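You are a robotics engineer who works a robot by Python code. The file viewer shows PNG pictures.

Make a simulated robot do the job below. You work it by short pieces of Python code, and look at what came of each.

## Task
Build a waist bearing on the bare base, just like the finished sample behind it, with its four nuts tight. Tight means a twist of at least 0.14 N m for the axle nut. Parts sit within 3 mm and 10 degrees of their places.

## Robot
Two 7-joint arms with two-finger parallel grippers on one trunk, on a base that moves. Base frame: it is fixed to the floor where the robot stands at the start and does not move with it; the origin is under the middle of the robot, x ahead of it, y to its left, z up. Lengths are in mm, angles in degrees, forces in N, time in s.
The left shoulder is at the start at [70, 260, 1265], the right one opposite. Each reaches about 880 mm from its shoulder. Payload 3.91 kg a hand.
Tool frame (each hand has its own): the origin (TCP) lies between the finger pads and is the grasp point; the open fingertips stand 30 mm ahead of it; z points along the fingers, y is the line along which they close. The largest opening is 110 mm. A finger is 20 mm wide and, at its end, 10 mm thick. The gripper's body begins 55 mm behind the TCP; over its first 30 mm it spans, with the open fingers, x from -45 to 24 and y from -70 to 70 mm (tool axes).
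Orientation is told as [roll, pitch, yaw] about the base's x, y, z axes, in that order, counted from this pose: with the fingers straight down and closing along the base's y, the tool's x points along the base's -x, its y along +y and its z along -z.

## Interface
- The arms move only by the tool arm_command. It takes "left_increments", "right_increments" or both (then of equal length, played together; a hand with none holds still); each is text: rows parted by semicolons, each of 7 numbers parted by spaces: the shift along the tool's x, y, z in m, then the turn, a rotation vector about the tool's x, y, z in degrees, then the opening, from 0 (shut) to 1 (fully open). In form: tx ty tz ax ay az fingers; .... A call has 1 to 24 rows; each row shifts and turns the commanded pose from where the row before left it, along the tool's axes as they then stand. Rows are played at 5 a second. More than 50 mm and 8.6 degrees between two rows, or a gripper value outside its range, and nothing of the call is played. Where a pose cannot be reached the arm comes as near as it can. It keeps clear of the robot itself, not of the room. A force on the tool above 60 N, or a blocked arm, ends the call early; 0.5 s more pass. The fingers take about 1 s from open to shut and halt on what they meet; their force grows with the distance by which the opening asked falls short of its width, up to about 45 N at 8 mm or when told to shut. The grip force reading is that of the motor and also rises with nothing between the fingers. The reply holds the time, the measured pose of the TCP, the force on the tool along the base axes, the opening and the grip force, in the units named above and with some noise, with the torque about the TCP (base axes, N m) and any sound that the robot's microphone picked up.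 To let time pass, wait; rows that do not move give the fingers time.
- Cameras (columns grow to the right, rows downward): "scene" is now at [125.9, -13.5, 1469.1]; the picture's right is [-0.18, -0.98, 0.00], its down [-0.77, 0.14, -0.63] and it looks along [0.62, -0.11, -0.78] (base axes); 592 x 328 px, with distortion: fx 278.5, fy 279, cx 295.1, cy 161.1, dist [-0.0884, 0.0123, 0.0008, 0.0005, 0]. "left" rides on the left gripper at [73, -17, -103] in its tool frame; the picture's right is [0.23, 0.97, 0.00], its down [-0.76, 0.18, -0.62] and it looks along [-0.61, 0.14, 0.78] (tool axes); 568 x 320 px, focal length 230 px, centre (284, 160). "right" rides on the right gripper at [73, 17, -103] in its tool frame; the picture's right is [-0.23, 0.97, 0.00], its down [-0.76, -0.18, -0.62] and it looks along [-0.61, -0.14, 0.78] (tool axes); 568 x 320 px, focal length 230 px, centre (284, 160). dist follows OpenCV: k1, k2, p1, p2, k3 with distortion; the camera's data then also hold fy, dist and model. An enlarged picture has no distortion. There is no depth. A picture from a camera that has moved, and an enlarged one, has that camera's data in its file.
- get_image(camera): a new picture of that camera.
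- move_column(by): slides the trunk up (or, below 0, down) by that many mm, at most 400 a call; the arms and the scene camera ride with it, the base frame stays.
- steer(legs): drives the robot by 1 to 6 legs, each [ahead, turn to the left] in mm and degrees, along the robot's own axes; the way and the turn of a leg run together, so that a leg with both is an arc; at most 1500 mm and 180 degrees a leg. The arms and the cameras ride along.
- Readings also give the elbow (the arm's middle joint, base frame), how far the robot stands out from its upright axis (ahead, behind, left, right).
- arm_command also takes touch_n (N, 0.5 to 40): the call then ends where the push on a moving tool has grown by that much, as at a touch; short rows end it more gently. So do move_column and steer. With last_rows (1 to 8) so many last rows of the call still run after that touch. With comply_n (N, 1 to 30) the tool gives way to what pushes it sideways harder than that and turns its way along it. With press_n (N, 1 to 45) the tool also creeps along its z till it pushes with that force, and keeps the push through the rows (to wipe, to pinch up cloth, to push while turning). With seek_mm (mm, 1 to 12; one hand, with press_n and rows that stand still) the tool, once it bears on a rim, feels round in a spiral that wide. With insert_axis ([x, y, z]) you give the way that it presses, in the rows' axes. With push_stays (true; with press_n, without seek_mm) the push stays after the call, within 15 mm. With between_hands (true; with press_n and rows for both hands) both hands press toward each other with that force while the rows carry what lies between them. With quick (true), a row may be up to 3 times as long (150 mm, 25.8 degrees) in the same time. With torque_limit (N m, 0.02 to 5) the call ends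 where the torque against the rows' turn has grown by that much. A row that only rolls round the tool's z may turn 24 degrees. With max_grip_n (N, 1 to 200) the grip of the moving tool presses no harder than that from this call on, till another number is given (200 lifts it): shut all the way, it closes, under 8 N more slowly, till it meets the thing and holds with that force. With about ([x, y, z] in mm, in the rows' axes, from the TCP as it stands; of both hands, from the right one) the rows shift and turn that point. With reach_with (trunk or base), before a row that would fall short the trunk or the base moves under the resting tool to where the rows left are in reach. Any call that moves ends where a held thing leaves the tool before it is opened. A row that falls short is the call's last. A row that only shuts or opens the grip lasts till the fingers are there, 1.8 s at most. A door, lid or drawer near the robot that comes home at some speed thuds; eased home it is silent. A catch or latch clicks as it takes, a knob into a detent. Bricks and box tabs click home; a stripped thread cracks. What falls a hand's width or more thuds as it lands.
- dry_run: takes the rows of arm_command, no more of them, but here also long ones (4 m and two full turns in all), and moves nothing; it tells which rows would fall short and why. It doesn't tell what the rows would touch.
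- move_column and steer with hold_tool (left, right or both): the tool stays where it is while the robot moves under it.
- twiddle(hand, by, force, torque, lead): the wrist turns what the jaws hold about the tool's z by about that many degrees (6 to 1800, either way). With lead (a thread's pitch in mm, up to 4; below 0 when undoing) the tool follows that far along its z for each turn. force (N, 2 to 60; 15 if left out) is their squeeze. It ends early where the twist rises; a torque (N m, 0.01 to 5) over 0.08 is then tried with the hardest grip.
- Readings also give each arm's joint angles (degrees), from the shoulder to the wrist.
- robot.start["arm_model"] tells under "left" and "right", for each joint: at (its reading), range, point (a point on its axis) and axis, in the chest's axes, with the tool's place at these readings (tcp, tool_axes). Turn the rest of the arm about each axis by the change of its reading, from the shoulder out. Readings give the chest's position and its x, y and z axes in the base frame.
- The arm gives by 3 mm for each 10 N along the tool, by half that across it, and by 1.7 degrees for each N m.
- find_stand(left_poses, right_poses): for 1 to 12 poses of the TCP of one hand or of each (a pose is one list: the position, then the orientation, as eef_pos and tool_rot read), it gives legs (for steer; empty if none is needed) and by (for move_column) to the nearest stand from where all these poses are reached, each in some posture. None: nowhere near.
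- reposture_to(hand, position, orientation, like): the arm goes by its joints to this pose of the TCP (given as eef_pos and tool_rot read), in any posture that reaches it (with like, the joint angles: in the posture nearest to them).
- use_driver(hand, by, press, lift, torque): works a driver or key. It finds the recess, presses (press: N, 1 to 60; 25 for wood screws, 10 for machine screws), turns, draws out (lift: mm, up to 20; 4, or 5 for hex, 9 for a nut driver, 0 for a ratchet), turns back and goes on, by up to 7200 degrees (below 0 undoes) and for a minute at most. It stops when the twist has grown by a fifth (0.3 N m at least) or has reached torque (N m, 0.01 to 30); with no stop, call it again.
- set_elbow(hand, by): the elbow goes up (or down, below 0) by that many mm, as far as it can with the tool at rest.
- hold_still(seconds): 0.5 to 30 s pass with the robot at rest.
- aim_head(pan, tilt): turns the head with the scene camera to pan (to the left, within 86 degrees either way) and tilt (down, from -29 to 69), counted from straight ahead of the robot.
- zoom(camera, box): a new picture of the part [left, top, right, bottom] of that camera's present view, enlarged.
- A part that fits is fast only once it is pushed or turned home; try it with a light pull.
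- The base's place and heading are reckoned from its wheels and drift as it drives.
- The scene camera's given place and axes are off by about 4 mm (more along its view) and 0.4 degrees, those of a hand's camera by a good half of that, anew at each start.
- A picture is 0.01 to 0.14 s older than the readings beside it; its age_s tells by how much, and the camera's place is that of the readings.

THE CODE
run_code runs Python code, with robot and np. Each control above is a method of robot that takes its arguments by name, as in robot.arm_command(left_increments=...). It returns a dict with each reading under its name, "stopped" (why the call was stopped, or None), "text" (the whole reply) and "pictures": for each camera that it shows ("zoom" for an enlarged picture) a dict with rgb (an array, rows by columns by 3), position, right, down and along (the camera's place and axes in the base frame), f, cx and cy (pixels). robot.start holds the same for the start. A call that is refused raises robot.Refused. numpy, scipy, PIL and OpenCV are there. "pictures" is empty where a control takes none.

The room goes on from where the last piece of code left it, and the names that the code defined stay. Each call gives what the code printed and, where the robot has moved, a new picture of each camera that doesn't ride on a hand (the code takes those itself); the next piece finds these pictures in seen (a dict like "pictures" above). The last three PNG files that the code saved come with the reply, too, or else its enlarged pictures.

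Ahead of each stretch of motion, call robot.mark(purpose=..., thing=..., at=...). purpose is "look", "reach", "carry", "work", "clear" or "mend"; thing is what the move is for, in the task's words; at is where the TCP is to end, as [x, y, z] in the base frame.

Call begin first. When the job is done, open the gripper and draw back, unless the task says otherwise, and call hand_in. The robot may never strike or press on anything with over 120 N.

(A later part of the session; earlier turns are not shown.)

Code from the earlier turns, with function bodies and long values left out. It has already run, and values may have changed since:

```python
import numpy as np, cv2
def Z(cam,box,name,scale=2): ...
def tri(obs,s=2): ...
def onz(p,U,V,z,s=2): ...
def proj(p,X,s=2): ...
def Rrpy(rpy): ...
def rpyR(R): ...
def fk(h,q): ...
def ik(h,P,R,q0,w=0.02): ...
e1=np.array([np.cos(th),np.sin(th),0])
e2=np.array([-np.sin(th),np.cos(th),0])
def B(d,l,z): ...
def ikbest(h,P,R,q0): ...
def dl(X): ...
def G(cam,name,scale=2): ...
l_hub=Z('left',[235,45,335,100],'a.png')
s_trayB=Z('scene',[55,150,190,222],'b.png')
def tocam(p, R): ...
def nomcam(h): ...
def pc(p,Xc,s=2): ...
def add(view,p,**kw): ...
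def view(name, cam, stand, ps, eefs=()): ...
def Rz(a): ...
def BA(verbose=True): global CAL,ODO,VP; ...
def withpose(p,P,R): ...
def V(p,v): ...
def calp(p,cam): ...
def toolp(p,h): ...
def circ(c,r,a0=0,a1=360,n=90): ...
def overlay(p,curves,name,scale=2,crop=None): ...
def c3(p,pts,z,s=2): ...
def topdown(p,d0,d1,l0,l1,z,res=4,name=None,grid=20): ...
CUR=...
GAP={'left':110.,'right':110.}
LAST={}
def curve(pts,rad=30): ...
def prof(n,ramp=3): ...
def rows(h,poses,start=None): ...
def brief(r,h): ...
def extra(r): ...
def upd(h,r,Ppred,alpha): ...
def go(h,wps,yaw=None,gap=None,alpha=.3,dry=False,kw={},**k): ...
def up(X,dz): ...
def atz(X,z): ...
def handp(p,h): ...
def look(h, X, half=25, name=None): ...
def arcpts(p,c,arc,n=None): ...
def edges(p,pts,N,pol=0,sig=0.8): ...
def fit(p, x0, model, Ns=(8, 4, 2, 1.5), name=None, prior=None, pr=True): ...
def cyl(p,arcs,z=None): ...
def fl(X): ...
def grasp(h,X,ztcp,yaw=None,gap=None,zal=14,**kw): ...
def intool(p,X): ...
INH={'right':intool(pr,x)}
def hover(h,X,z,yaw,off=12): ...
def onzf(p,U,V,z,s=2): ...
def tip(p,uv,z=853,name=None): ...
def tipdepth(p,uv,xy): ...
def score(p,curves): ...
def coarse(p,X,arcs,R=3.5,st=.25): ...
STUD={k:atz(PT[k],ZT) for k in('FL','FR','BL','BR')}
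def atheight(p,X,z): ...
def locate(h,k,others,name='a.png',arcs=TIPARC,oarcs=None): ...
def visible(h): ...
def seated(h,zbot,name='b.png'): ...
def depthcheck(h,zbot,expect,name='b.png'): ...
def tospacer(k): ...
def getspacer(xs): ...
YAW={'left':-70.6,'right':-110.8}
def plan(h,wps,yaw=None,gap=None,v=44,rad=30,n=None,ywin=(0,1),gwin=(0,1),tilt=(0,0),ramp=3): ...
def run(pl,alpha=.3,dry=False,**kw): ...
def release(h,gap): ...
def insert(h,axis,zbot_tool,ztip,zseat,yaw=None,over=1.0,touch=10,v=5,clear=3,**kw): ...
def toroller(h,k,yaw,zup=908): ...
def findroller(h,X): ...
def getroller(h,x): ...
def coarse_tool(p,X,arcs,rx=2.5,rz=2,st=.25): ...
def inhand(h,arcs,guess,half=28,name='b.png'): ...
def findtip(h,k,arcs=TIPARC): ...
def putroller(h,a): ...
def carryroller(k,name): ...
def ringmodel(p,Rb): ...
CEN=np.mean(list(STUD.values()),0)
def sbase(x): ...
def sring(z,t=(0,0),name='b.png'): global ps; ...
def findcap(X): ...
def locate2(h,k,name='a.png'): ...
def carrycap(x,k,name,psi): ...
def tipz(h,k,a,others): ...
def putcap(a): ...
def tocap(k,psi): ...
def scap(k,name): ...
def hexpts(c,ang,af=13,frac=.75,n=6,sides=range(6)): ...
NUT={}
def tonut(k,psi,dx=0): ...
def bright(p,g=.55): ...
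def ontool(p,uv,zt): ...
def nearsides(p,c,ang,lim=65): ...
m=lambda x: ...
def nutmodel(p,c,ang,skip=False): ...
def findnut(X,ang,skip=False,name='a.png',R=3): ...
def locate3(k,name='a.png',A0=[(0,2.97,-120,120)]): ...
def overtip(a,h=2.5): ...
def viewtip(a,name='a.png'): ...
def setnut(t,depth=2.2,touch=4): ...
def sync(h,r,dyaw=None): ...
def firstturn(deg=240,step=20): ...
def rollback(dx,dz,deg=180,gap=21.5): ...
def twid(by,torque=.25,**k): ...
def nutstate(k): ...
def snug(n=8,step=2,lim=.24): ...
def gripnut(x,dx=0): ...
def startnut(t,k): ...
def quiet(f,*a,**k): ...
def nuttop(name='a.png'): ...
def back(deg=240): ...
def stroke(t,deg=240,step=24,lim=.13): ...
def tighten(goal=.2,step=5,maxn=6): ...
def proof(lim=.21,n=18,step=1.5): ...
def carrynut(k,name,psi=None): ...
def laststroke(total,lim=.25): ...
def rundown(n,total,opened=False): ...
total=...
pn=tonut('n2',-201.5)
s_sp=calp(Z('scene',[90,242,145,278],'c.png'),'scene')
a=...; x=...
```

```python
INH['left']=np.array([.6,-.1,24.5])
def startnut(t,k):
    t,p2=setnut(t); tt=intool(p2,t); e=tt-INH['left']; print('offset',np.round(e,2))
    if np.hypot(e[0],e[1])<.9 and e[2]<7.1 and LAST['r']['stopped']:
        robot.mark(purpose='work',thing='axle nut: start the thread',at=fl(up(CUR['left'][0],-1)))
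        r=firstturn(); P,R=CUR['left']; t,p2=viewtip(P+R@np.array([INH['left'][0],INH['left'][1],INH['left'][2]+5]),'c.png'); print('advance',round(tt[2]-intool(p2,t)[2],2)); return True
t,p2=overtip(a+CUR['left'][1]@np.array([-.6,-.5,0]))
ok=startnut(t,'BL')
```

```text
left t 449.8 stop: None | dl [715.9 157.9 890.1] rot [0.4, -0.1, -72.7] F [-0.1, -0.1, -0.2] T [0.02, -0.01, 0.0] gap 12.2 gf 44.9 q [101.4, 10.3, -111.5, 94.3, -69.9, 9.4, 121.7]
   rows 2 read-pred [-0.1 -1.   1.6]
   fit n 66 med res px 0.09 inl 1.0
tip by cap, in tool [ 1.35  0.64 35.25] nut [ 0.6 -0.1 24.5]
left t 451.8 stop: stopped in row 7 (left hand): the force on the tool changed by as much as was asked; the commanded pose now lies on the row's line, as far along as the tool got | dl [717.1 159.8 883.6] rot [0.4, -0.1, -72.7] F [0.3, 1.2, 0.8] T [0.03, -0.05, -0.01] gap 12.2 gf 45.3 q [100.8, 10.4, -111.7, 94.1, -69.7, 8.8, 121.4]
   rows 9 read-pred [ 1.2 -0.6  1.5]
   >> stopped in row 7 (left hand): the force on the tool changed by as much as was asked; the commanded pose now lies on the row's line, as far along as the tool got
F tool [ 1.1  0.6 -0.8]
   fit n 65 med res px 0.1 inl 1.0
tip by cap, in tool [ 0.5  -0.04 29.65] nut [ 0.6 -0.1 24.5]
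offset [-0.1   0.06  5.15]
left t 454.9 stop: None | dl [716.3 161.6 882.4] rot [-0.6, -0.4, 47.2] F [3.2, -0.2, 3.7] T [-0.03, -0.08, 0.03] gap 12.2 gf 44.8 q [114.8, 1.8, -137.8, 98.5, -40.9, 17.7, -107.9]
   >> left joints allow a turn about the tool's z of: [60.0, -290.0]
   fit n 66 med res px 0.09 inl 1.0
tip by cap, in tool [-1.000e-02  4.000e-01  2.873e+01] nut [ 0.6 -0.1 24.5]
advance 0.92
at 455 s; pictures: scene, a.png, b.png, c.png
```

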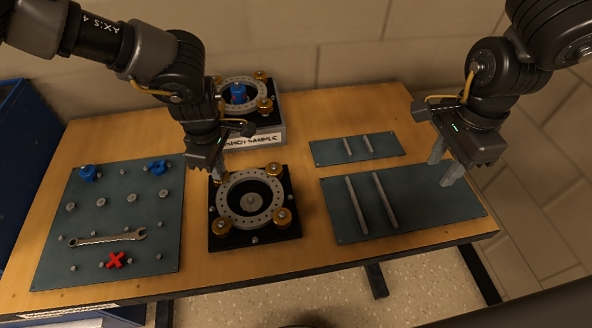

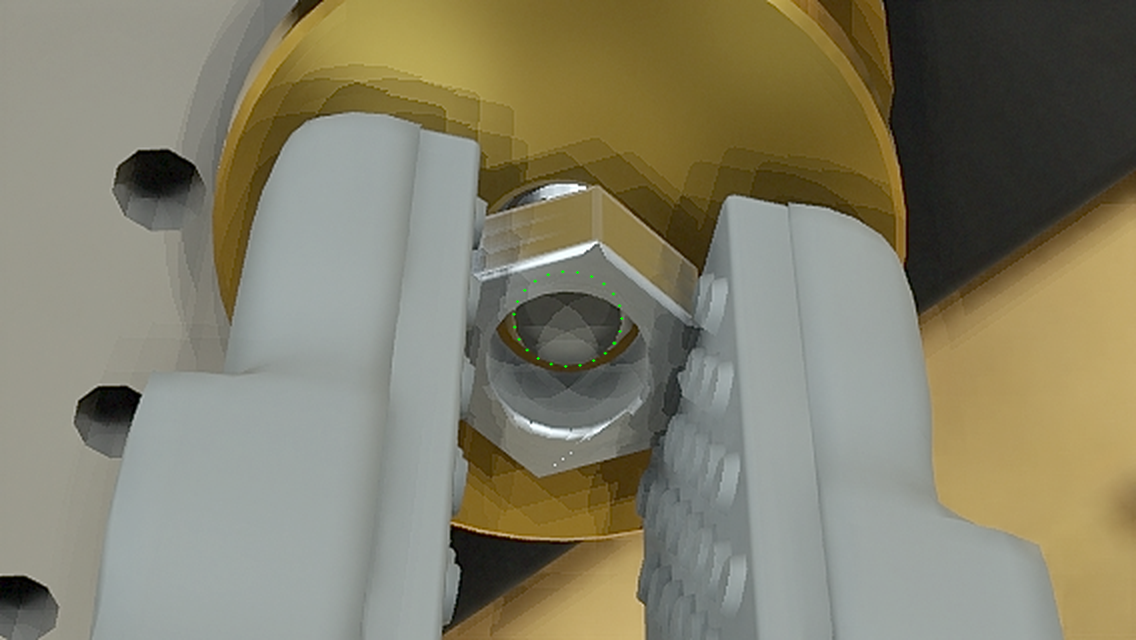

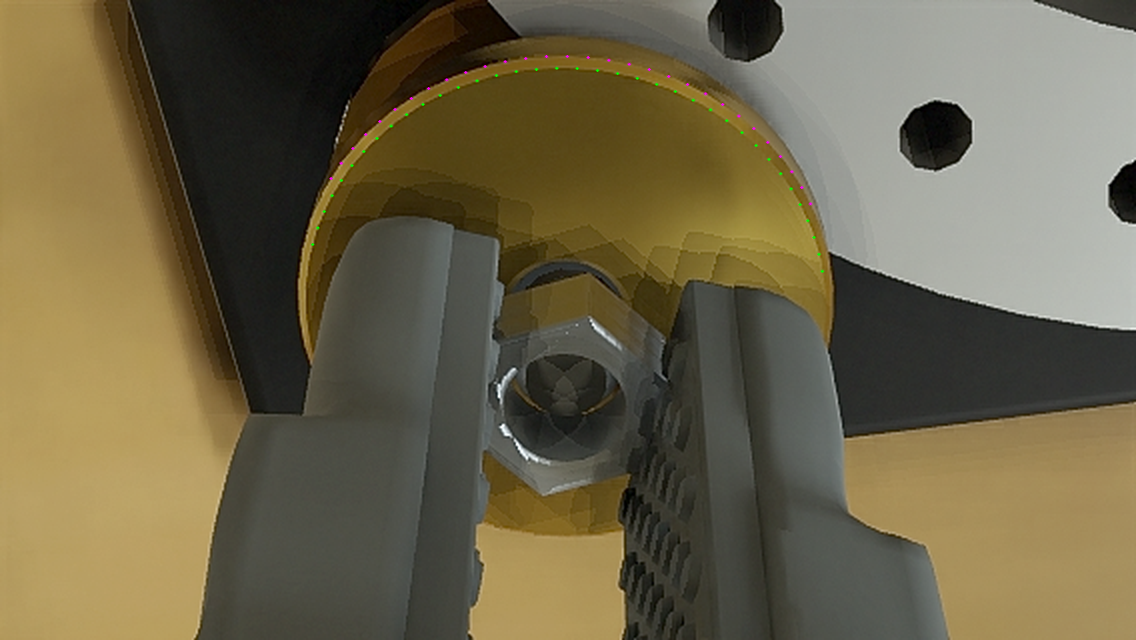

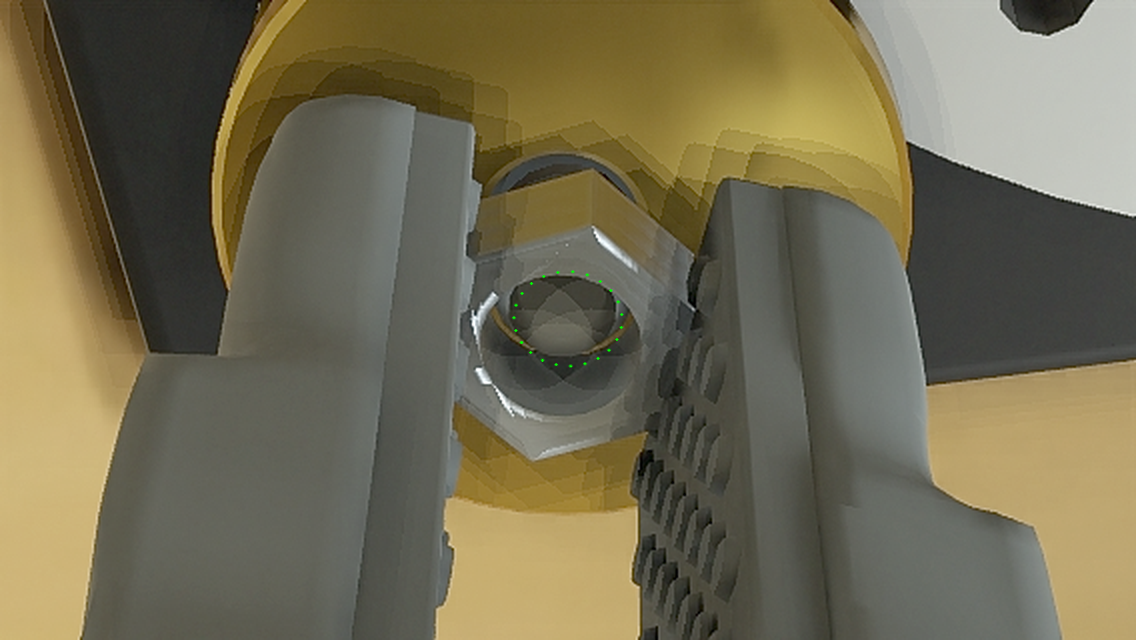

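```python
def rundown(n,total,opened=False):
    for i in range(n):
        if not(opened and i==0):
            r=back()
            if r['stopped']: print(r['text']); break
        t,da=nuttop(); print('nut in tool',np.round(t,2),'angle',round(da,1))
        if np.hypot(*t[:2])>2.6 or not 20.5<t[2]<28 or abs(da)>12 or (total>1300 and t[2]<24): print('check'); break
        r,d=stroke(t); total+=d
        if r['stopped']: break
    print('total',round(total)); return total
robot.mark(purpose='work',thing='axle nut: run it down and tighten it',at=fl(atz(STUD['BL'],877)))
total=rundown(6,240)
if not LAST['r']['stopped'] and total>1600: total=laststroke(total)
```

```text
nut in tool [-0.67 -0.28 22.5 ] angle -0.5
stroke: turned 240 stop None F [-1.1, -2.1, 0.0] T [-0.01, 0.05, 0.04] gap 11.8 z 881.1 t 461.3
nut in tool [ 0.   -0.25 23.56] angle 0.6
stroke: turned 241 stop None F [2.5, -1.8, 0.4] T [-0.03, 0.04, 0.03] gap 11.9 z 881.5 t 467.1
nut in tool [-0.23  0.13 22.76] angle -0.2
stroke: turned 240 stop None F [-1.5, 0.1, -1.8] T [0.03, 0.05, -0.02] gap 12.0 z 879.3 t 473.4
nut in tool [-1.25  0.2  24.49] angle 0.2
stroke: turned 240 stop None F [1.8, 2.8, 0.5] T [-0.02, 0.02, 0.01] gap 12.0 z 879.8 t 480.3
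nut in tool [ 0.86 -0.06 25.53] angle -0.4
stroke: turned 240 stop None F [2.8, -1.8, 0.0] T [-0.01, -0.01, -0.04] gap 11.9 z 880.8 t 486.3
nut in tool [-0.07 -0.14 25.63] angle 0.1
stroke: turned 241 stop None F [2.2, 0.8, -0.1] T [-0.03, -0.12, 0.05] gap 12.2 z 878.6 t 492.3
total 1682
nut in tool [-0.03  0.34 24.92] angle -0.1
stroke: turned 182 stop stopped in row 19 (left hand): the torque grew by the amount asked; the commanded pose is now the measured one F [-0.1, 0.8, -0.5] T [-0.04, 0.03, -0.06] gap 11.8 z 879.6 t 501.4
   >> stopped in row 19 (left hand): the torque grew by the amount asked; the commanded pose is now the measured one
total 1864
at 501 s; pictures: scene, a.png, b.png
```

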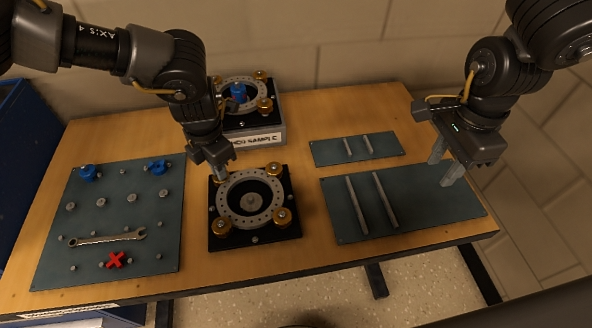

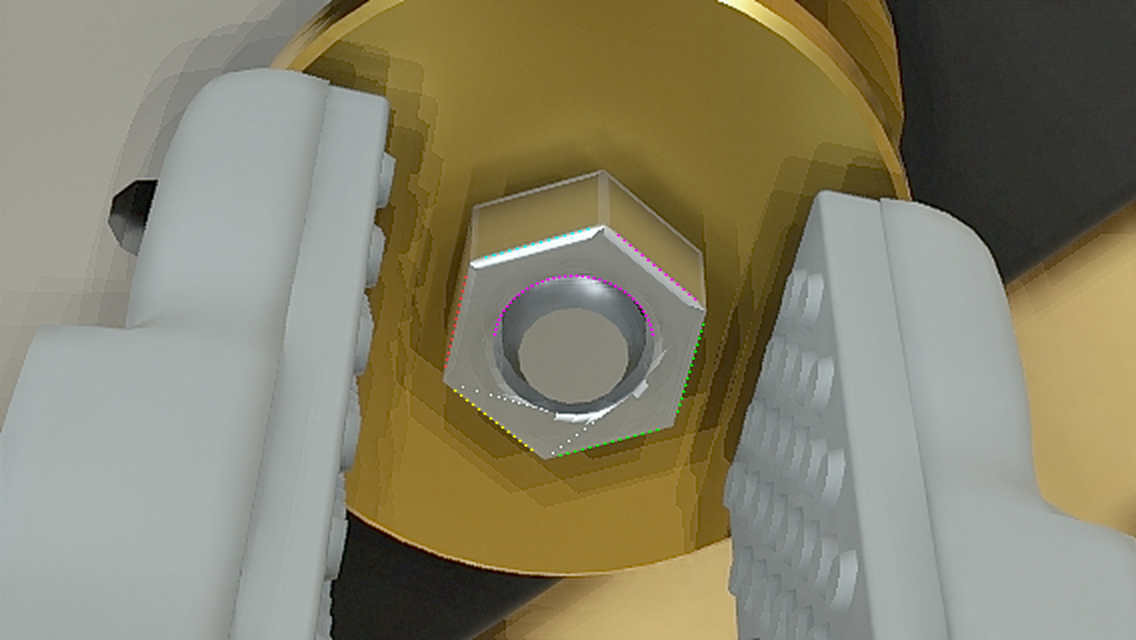

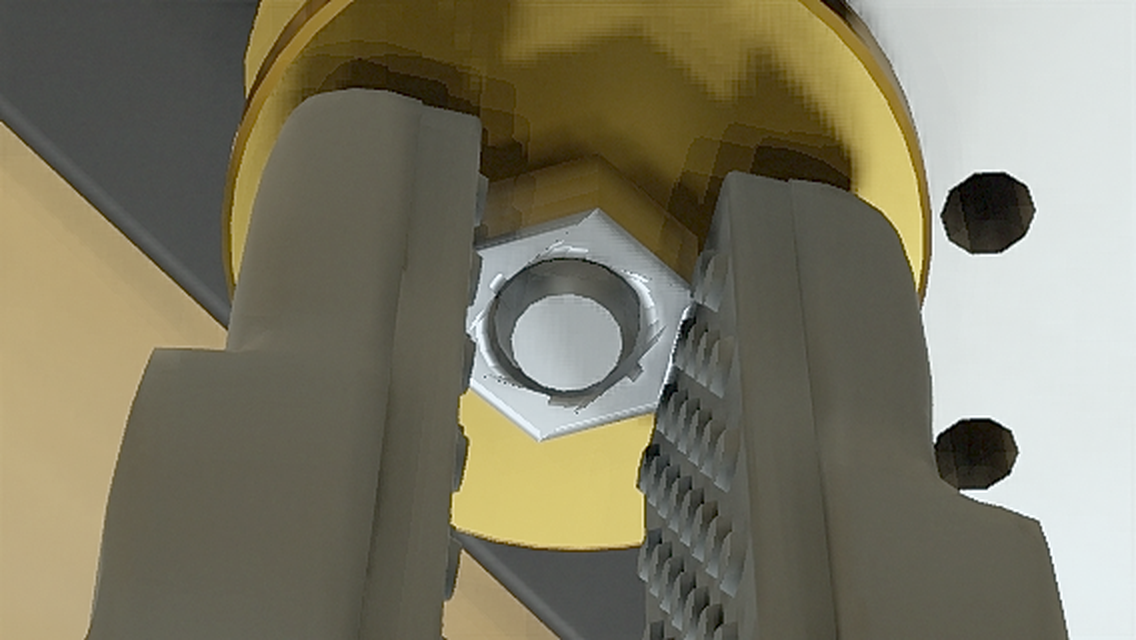

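```python
pH=V(l_hub,'L1'); pS=V(s_trayB,'S1')
def ang(v): return round(float(np.degrees(np.arctan2(v@e2,v@e1))),1)
for z in (819,821,823):
    print('body top',z,c3(pH,[(325,137),(202,193),(478,252),(335,468),(190,386),(432,440)],z)[:2])
for z in (805,806): print('body bottom',c3(pH,[(215,165),(270,117),(335,105),(400,124),(460,180)],z)[:2])
print(tri([(pH,448,452),(pS,855,122)]),tri([(pH,169,397),(pS,970,105)]),tri([(pH,477,289),(pS,856,178)]),tri([(pH,189,226),(pS,966,152)]))
for z in (831,833):
    J=[onzf(pH,*uv,z) for uv in [(189,226),(264,328),(169,397),(477,289),(381,353),(448,452)]]; c=np.mean([J[1],J[4]],0)
    print(z,dl(c),[(round(np.linalg.norm(j-c),1),ang(j-c)) for j in J],ang(J[0]-J[1]),ang(J[2]-J[1]),ang(J[3]-J[4]),ang(J[5]-J[4]))
a_,b_=onzf(pH,361,280,821),onzf(pH,352,347,821); cb=c3(pH,[(361,280),(352,347),(325,264),(286,308),(322,351)],821); print('flat',ang(b_-a_),np.linalg.norm(b_-a_),cb, dl(cb[0]), dl((a_+b_)/2-cb[0]))
# spider
for z in (815,817):
    Q=[onzf(s_sp,*uv,z) for uv in [(475,253),(541,200),(718,188),(753,236),(692,408),(627,463),(444,479),(409,430)]]; c=np.mean(Q,0)
    print('spider',z,dl(c),[(round(np.linalg.norm((Q[i]+Q[i+1])/2-c),1),round(np.linalg.norm(Q[i]-Q[i+1]),1),ang((Q[i]+Q[i+1])/2-c)) for i in (0,2,4,6)])
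print(dl(onzf(s_sp,627,463,816)),dl(onzf(s_sp,673,491,805.5)),dl(onzf(s_sp,326,420,813.5)),dl(onzf(s_sp,847,333,813.5)))
_=Z('scene',[215,75,265,115],'a.png'); s_hU=calp(Z('scene',[65,155,115,190],'b.png'),'scene'); s_D=calp(Z('scene',[228,186,278,218],'c.png'),'scene')
```

```text
body top 819 (array([856.41,  15.91, 819.  ]), np.float64(19.84))
body top 821 (array([855.8 ,  16.17, 821.  ]), np.float64(19.72))
body top 823 (array([855.19,  16.43, 823.  ]), np.float64(19.6))
body bottom (array([854.96,  16.32, 805.  ]), np.float64(18.54))
body bottom (array([854.68,  16.44, 806.  ]), np.float64(18.49))
(array([871.8,  28.7, 829.5]), [0.1, 0.1]) (array([861. ,  -4. , 828.7]), [0.1, 0.1]) (array([855. ,  34.7, 823.3]), [0.0, 0.0]) (array([842. ,   2.4, 828.9]), [0.6, 0.6])
831 [792.9 323.3 831. ] [(np.float64(19.6), -118.3), (np.float64(7.0), -88.7), (np.float64(20.0), -57.1), (np.float64(19.3), 121.3), (np.float64(7.0), 91.3), (np.float64(19.7), 60.6)] -132.6 -42.4 136.0 46.0
833 [792.2 323.3 833. ] [(np.float64(19.5), -118.3), (np.float64(7.0), -88.7), (np.float64(19.9), -57.1), (np.float64(19.2), 121.3), (np.float64(7.0), 91.3), (np.float64(19.6), 60.6)] -132.6 -42.4 136.0 46.0
flat 2.8 8.119241318636437 (array([855.59,  16.35, 821.  ]), np.float64(5.24), array([-0.01,  0.01,  0.  ,  0.01, -0.02])) [792.3 323.3 821. ] [-0.2  3.3  0. ]
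spider 815 [561.9 386.9 815. ] [(np.float64(19.4), np.float64(8.5), 39.0), (np.float64(19.4), np.float64(9.0), -51.3), (np.float64(19.1), np.float64(8.3), -140.9), (np.float64(19.4), np.float64(8.8), 129.5)]
spider 817 [561.1 385.7 817. ] [(np.float64(19.3), np.float64(8.5), 39.0), (np.float64(19.3), np.float64(9.0), -51.3), (np.float64(19.0), np.float64(8.3), -140.9), (np.float64(19.4), np.float64(8.8), 129.5)]
[544.  377.3 816. ] [543.8 377.1 805.5] [556.6 415.8 813.5] [556.7 355.9 813.5]
a.png 7.96 times; it has an f, cx and cy of its own {'position': [314.9, -65.3, 1369.5], 'right': [-0.5152, -0.857, -0.0002], 'down': [-0.6662, 0.4007, -0.6289], 'along': [0.5391, -0.3239, -0.7774], 'f': 2216.3, 'cx': 740.1, 'cy': 695.7, 'age_s': 0.133}
b.png 8.82 times; it has an f, cx and cy of its own {'position': [314.9, -65.3, 1369.5], 'right': [-0.5152, -0.857, -0.0002], 'down': [-0.6662, 0.4007, -0.6289], 'along': [0.5391, -0.3239, -0.7774], 'f': 2455.8, 'cx': 2204.8, 'cy': 58.5, 'age_s': 0.133}
c.png 10.14 times; it has an f, cx and cy of its own {'position': [314.9, -65.3, 1369.5], 'right': [-0.5152, -0.857, -0.0002], 'down': [-0.6662, 0.4007, -0.6289], 'along': [0.5391, -0.3239, -0.7774], 'f': 2824.8, 'cx': 726.1, 'cy': -252.4, 'age_s': 0.133}
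at 501 s; pictures: a.png, b.png, c.png
```

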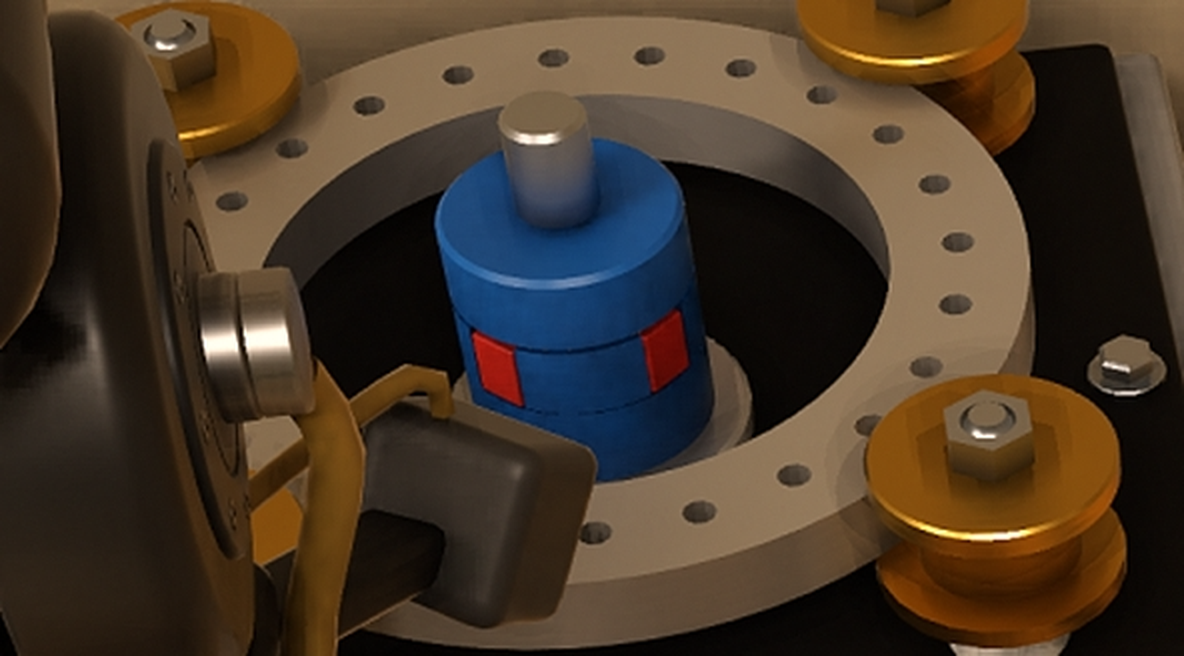

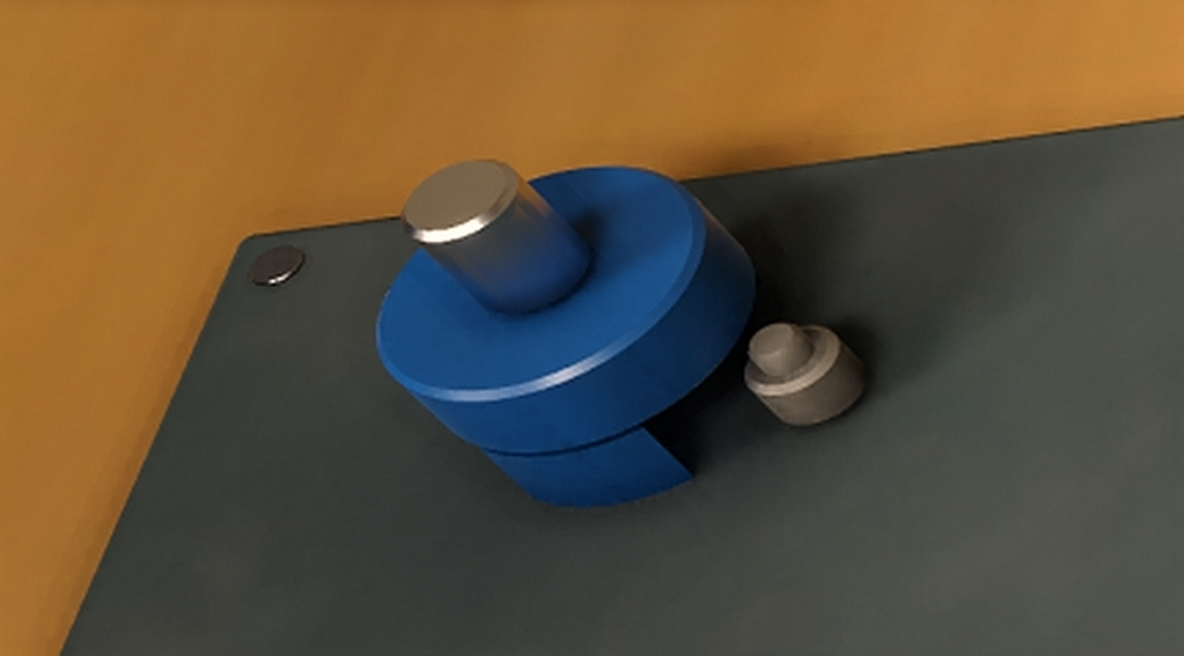

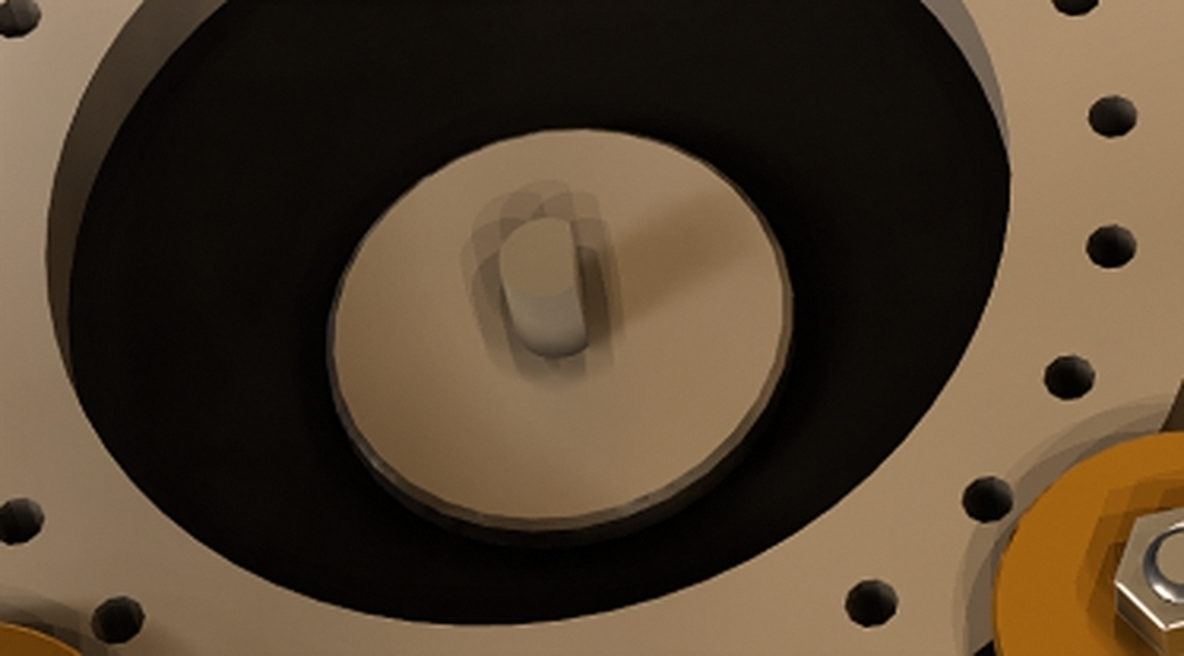

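```python
robot.mark(purpose='clear',thing='axle nut',at=fl(atz(CUR['left'][0],903))); release('left',24)
XH=B(792.9,323.3,819.3); yaw=-21.1+1.4-270
robot.mark(purpose='reach',thing='lower coupling hub',at=fl(atz(XH,838.5)))
go('left',[atz(CUR['left'][0],903),atz(XH,903),atz(XH,876)],yaw,54,alpha=.5,rad=20,ywin=(.15,1),gwin=(.2,.9))
ph=look('left',up(XH,0),30,'a.png')
```

```text
left t 501.9 stop: None | dl [715.8 161.6 879.4] rot [-0.1, 0.2, 105.7] F [1.1, -0.6, -0.5] T [-0.04, 0.0, -0.02] gap 23.8 gf 0.1 q [109.6, 5.8, -128.6, 96.7, -51.7, 15.3, -54.2]
   rows 1 read-pred [ 0.2 -0.2 -0.2]
   >> left_mean force: [0.0, 0.0, 0.09]
left t 504.3 stop: None | dl [794.2 321.3 875.9] rot [-0.1, 0.0, 70.4] F [0.3, -0.3, 0.1] T [0.0, 0.03, -0.01] gap 53.8 gf 0.1 q [104.8, 22.3, -127.2, 81.5, -60.6, 17.7, -119.4]
   rows 8 read-pred [ 0.5 -2.3 -0.1]
at 504 s; pictures: scene, a.png
```

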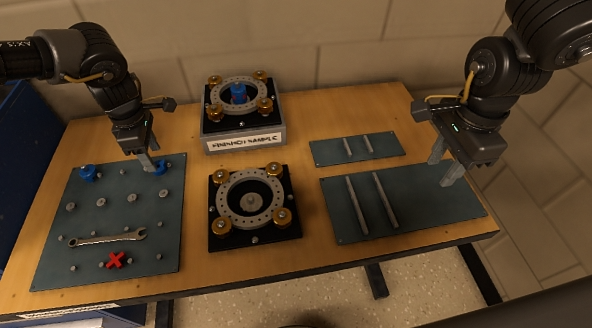

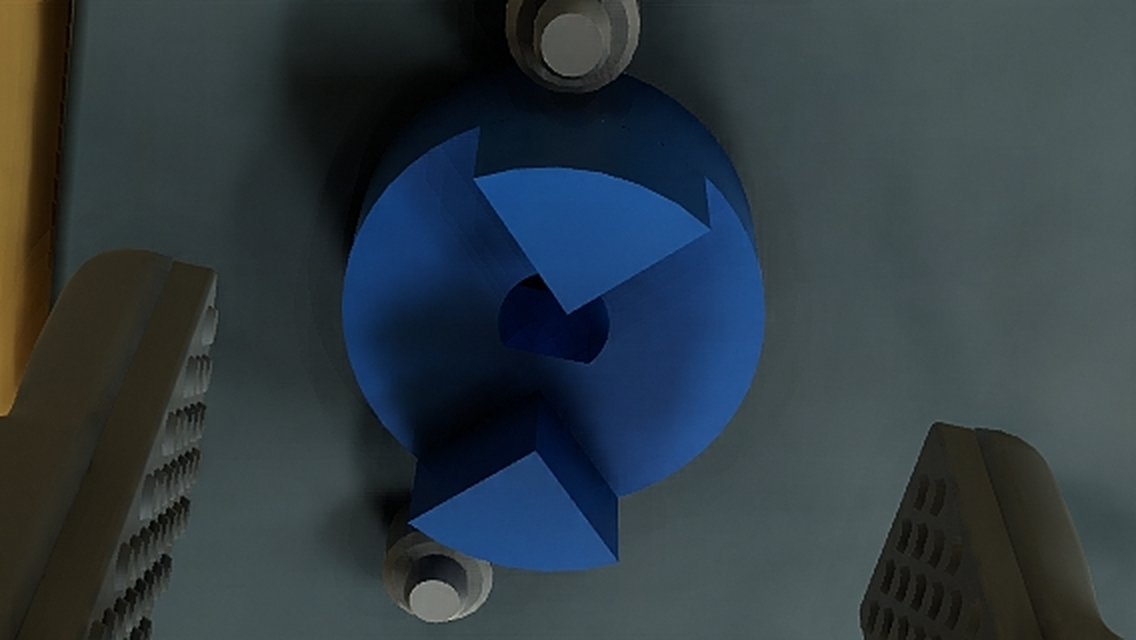

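```python
import inspect
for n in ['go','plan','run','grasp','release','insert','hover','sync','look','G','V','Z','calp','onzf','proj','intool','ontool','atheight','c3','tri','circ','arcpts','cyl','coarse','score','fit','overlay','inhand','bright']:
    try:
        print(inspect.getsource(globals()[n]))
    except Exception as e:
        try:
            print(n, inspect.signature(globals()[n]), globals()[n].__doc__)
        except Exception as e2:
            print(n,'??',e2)
print(CUR['left'][0], dl(CUR['left'][0]), YAW, GAP)
```

```text
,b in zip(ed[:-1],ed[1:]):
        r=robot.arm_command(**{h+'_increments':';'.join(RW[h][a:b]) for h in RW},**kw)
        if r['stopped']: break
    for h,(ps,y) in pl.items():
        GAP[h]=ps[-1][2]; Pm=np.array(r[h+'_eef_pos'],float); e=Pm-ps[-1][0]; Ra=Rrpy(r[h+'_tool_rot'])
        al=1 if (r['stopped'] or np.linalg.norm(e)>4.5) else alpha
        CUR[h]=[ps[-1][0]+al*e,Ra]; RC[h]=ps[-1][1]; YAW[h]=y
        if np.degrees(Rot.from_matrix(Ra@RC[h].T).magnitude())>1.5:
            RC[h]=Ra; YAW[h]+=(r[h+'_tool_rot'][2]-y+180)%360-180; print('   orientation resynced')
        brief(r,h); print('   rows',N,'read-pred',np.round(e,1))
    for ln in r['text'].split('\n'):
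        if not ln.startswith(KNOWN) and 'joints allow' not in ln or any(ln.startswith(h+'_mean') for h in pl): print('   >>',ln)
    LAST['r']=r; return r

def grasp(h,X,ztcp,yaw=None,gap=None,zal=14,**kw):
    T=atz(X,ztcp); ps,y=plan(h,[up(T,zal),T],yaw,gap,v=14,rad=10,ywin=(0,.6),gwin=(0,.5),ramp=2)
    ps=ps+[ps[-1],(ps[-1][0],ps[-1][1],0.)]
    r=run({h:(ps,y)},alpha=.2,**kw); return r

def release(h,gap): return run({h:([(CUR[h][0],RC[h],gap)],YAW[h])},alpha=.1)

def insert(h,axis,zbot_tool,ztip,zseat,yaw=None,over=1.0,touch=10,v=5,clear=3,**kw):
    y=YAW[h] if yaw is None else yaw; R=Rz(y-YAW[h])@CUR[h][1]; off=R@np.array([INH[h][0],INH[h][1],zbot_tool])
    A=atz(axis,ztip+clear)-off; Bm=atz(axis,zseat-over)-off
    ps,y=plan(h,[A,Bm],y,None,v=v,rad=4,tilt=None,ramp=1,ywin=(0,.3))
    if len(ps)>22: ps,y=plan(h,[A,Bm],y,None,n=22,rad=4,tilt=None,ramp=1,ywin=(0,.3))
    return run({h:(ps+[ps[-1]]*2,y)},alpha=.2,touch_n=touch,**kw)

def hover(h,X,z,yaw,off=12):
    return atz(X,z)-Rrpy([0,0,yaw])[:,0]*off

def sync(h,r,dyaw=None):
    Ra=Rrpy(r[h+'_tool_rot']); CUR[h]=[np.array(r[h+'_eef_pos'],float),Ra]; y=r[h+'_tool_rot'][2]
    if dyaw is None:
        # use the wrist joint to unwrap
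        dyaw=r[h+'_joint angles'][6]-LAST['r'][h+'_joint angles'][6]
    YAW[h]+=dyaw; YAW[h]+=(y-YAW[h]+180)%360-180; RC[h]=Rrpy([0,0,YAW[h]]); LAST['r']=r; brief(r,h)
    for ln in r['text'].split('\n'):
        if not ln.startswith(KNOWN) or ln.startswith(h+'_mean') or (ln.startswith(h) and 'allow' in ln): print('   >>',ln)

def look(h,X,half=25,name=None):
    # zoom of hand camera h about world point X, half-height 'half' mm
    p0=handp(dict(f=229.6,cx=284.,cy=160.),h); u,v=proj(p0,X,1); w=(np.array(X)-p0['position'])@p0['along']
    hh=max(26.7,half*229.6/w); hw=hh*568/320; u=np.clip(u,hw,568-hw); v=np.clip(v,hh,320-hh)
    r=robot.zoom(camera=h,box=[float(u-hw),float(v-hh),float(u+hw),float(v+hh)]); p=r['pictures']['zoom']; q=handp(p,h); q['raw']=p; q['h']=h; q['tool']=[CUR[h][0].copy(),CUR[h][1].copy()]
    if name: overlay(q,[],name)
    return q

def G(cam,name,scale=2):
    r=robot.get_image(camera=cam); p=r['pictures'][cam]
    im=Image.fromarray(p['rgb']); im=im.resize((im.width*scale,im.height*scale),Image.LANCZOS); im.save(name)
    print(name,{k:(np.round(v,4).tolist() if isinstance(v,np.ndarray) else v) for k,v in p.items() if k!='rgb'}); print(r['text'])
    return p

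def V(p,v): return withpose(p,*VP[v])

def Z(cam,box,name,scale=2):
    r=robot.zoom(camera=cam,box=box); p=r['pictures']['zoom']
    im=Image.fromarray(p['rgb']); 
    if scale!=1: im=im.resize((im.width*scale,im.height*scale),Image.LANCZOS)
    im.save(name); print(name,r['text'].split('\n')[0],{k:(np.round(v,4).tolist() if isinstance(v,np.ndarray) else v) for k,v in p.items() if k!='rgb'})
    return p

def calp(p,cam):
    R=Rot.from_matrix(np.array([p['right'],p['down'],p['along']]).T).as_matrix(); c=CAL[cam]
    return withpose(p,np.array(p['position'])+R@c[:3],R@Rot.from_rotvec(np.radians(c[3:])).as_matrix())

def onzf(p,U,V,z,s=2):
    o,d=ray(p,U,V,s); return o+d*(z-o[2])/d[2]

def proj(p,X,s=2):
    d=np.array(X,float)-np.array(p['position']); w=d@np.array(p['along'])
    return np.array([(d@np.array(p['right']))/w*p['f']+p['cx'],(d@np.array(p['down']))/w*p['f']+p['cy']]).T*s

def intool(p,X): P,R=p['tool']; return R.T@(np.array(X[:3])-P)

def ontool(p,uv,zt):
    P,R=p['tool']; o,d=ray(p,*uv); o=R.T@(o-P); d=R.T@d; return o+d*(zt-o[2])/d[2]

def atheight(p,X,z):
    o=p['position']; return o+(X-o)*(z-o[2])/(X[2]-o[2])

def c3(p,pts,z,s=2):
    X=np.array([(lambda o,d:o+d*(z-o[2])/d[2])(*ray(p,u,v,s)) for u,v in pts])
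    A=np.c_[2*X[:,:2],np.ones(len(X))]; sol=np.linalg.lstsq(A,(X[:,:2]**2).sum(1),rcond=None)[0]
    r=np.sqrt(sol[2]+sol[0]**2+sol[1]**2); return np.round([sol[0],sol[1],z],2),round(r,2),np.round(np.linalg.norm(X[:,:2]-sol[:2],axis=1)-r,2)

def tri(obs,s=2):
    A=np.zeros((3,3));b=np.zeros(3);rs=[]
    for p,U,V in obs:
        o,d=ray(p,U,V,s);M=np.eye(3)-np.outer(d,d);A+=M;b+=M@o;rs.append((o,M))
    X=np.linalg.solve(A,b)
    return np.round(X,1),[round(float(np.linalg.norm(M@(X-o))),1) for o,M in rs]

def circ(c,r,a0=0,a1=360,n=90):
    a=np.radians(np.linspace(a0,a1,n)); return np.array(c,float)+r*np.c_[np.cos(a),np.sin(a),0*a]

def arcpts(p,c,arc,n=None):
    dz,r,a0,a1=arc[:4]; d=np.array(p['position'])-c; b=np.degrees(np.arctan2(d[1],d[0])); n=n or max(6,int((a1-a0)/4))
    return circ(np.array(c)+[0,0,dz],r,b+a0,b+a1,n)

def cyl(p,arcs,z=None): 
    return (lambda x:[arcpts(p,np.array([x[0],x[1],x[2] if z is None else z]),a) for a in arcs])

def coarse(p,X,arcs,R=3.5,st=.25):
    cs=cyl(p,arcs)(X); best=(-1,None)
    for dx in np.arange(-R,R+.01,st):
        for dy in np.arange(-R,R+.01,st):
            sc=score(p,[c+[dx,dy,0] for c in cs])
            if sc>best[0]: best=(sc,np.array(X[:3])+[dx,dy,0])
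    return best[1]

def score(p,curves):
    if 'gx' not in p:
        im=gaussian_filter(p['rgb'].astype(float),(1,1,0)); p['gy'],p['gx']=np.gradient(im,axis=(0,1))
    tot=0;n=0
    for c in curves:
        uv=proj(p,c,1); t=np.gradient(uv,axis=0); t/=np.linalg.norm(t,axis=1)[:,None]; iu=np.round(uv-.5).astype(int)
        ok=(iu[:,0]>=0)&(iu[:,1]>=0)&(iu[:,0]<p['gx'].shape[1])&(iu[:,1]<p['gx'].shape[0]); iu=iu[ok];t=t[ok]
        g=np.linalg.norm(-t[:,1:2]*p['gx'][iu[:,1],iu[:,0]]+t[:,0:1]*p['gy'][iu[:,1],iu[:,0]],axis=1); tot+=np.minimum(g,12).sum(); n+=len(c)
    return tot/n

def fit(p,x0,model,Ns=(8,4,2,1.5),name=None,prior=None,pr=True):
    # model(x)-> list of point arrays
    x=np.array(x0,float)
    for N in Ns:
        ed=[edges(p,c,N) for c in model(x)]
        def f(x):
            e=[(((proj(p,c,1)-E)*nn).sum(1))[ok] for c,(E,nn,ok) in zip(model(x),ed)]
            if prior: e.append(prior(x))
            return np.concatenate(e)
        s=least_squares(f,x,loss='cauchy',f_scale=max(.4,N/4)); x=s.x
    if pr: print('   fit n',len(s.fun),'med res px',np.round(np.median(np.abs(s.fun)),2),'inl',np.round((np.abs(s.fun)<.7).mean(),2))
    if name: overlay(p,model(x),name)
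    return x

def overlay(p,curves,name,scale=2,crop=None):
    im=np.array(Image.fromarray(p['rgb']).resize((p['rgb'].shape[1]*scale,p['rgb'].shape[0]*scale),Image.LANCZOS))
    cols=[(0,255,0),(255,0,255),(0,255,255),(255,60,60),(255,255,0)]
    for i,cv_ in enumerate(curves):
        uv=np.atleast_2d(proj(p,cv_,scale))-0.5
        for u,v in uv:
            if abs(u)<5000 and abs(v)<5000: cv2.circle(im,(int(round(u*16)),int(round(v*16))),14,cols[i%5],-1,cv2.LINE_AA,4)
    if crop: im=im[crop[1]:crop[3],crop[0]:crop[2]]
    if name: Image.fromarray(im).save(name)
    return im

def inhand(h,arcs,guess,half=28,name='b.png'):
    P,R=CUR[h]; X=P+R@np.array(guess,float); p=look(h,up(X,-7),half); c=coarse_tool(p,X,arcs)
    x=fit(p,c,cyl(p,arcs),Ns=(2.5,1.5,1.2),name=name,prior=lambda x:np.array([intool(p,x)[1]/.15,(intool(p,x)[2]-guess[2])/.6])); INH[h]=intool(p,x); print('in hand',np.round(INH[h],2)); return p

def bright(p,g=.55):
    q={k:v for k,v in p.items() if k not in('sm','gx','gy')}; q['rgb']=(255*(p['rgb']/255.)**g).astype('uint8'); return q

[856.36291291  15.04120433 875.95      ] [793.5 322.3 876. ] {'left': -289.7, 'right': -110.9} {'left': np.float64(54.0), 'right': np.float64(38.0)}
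at 504 s; pictures: none, as the robot has not moved
```

```python
overlay(bright(ph,.7),[],'a.png')
print(ph['position'],dl(ph['position']))
```

```text
[845.19713551 -60.69401253 979.55939389] [810.4 247.6 979.6]
at 504 s; pictures: a.png
```

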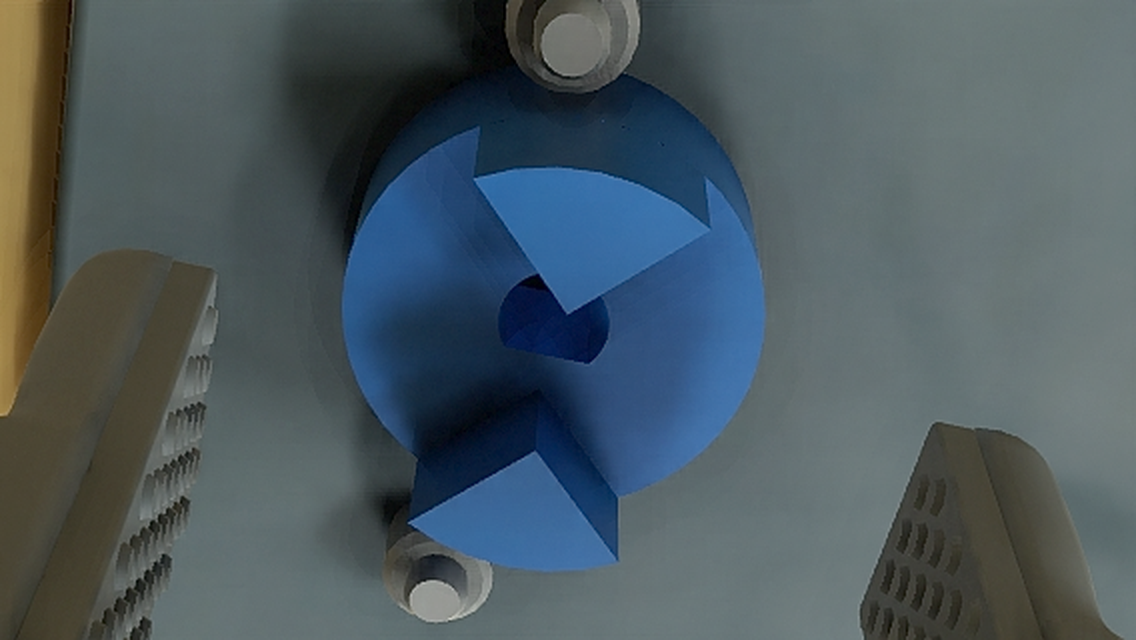

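```python
def seg(a,b,n=14,m=.12):
    t=np.linspace(m,1-m,n)[:,None]; return np.array(a)*(1-t)+np.array(b)*t
def hubcurves(c,th,zj,R=20.,w=4.95,bore=True,fl_=3.3,rb=5.3,near=None):
    # c: body-top centre (3); th: base-frame angle (deg) of flat direction; zj: jaw height
    c=np.array(c,float); M=Rz(th); out=[]
    a=np.sqrt(R*R-w*w); ap=w*np.sqrt(2); cx=(a+w)/np.sqrt(2); cy=(a-w)/np.sqrt(2); ha=np.degrees(np.arctan2(cy,cx))
    T=lambda P:c+np.array(P)@M.T
    for s in (1,-1):
        out.append(T(seg([s*ap,0,zj],[s*cx,cy,zj]))); out.append(T(seg([s*ap,0,zj],[s*cx,-cy,zj])))
        a0=0 if s>0 else 180
        out.append(T(circ([0,0,zj],R,a0-ha+3,a0+ha-3,18)))
    out.append(T(circ([0,0,0],R,ha+5,180-ha-5,30))); out.append(T(circ([0,0,0],R,180+ha+5,360-ha-5,30)))
    if bore:
        hy=np.sqrt(rb*rb-fl_*fl_); fa=np.degrees(np.arctan2(hy,fl_))
        out.append(T(seg([fl_,-hy,0],[fl_,hy,0],8))); out.append(T(circ([0,0,0],rb,fa+4,130,8))); out.append(T(circ([0,0,0],rb,230,360-fa-4,8)))
    return out
c0=B(792.9,323.3,819.3)
pb=bright(ph,.7)
x=fit(pb,[c0[0],c0[1],819.3,91.4-21.1,11.2,4.95,3.3,5.3],lambda x:hubcurves(x[:3],x[3],x[4],w=x[5],fl_=x[6],rb=x[7]),Ns=(8,4,2,1.5),name='a.png')
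print(dl(x[:3]),'flat dir bench',x[3]+21.1,x[4:]); XH=x.copy(); print('in tool',intool(ph,x[:3]))
```

```text
code108:14: RuntimeWarning: invalid value encountered in sqrt
  hy=np.sqrt(rb*rb-fl_*fl_); fa=np.degrees(np.arctan2(hy,fl_))
   fit n 176 med res px 0.08 inl 0.99
[794.  324.8 817.8] flat dir bench 91.94254841052256 [11.98024643  4.8923948   3.25969918  5.25813396]
in tool [-2.47947417 -0.39701115 58.19388   ]
at 504 s; pictures: a.png
```

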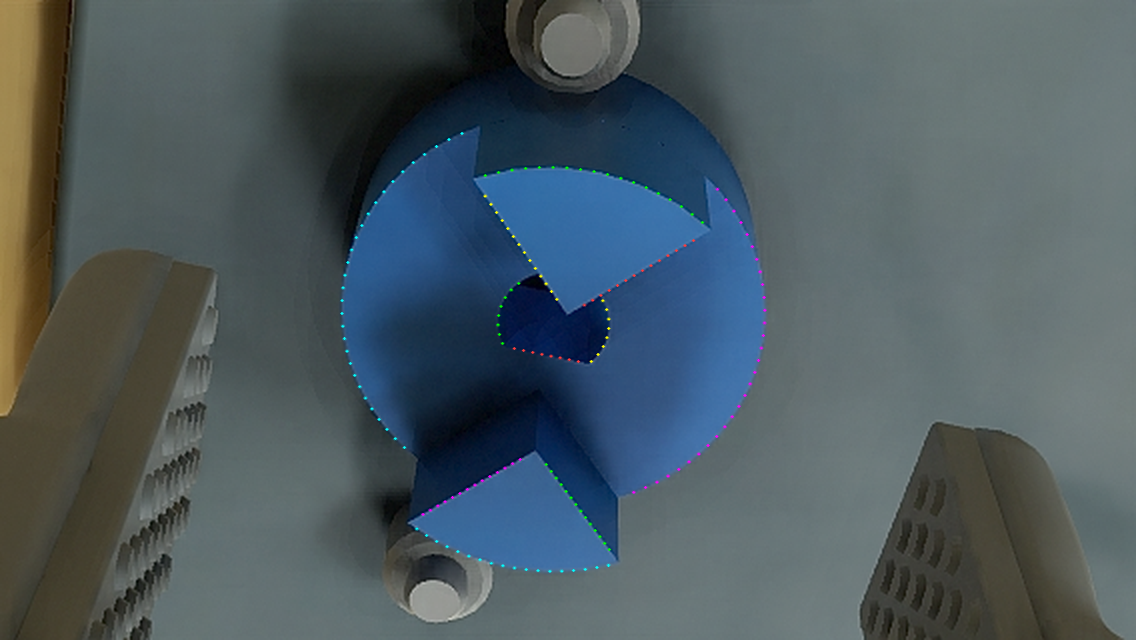

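```python
X=XH[:3].copy()
robot.mark(purpose='reach',thing='lower coupling hub',at=atz(X,838.5).round(1).tolist())
r=grasp('left',X,838.5,max_grip_n=200)
p=look('left',atz(X,822),30); pb=bright(p,.7)
x=fit(pb,[X[0],X[1],817.8,XH[3]],lambda x:hubcurves(x[:3],x[3],12.,w=4.9,fl_=3.26,rb=5.26),Ns=(14,8,4,2,1.5),name='a.png')
print(dl(x[:3]),x[3]+21.1,'in tool',intool(p,x[:3]),'tool rpy',rpyR(CUR['left'][1]))
```

```text
left t 506.1 stop: None | dl [793.  325.1 839.3] rot [-0.1, 0.0, 70.4] F [-0.4, 0.7, 0.1] T [0.04, 0.0, -0.01] gap 38.8 gf 45.0 q [99.8, 22.5, -125.9, 78.9, -59.9, 14.5, -121.4]
   rows 6 read-pred [-0.8  0.6  0.8]
   >> left_mean force: [0.21, 0.15, 0.08]
   fit n 175 med res px 0.1 inl 0.93
[793.8 324.1 818.1] 91.9306546654644 in tool [ 0.77775097  0.0301665  20.571634  ] tool rpy [-1.00000000e-01  1.27222187e-14  7.04000000e+01]
at 506 s; pictures: scene, a.png
```

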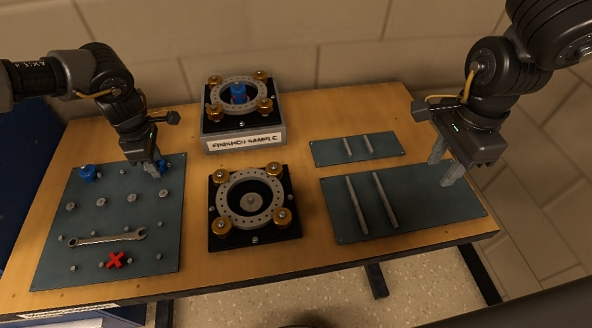

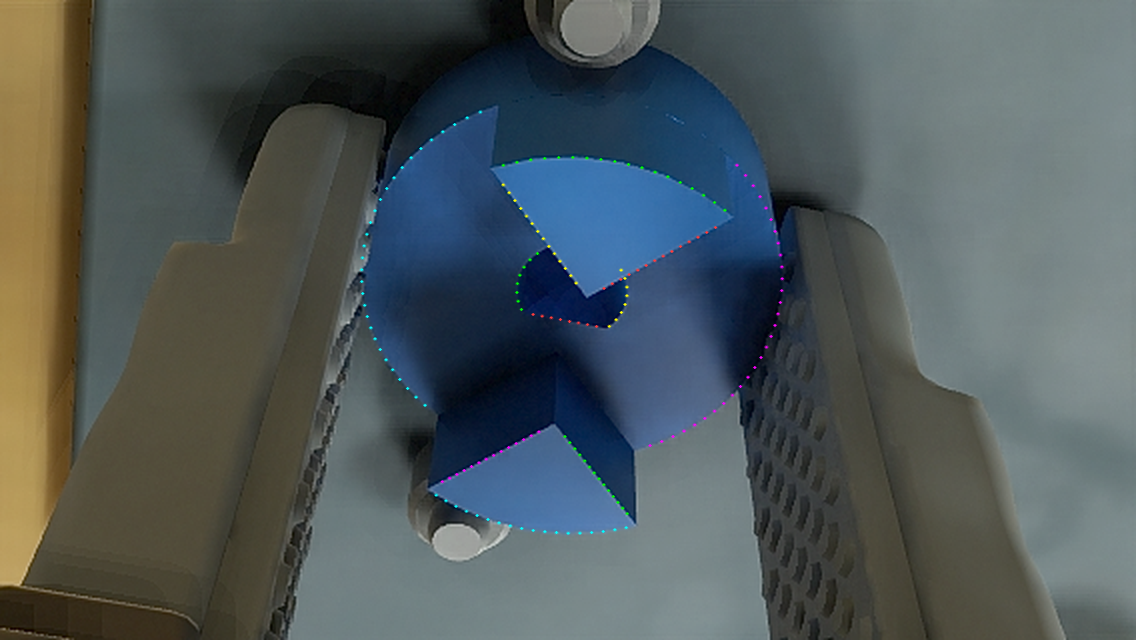

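```python
INH['left']=intool(p,x[:3]); THH=x[3]-rpyR(CUR['left'][1])[2]; print('flat dir rel. tool yaw',THH)
yaw=YAW['left']+178.6
P0=CUR['left'][0]; R1=Rrpy([0,0,yaw]); T=atz(CEN,928)-R1@np.array([INH['left'][0],INH['left'][1],0])
print(dl(T),yaw)
wps=[atz(P0,915),atz(B(715,260,0),935),T]
ps,y=plan('left',wps,yaw,None,n=24,rad=45,ywin=(.1,1))
print(max(np.linalg.norm(ps[i][0]-ps[i+1][0]) for i in range(23)))
run({'left':(ps,y)},dry=True)
```

```text
flat dir rel. tool yaw 0.43065466546440234
[653.7  96.4 928. ] -111.1
15.837275085277266
24 rows; every row is in reach
at 506 s; pictures: scene
```

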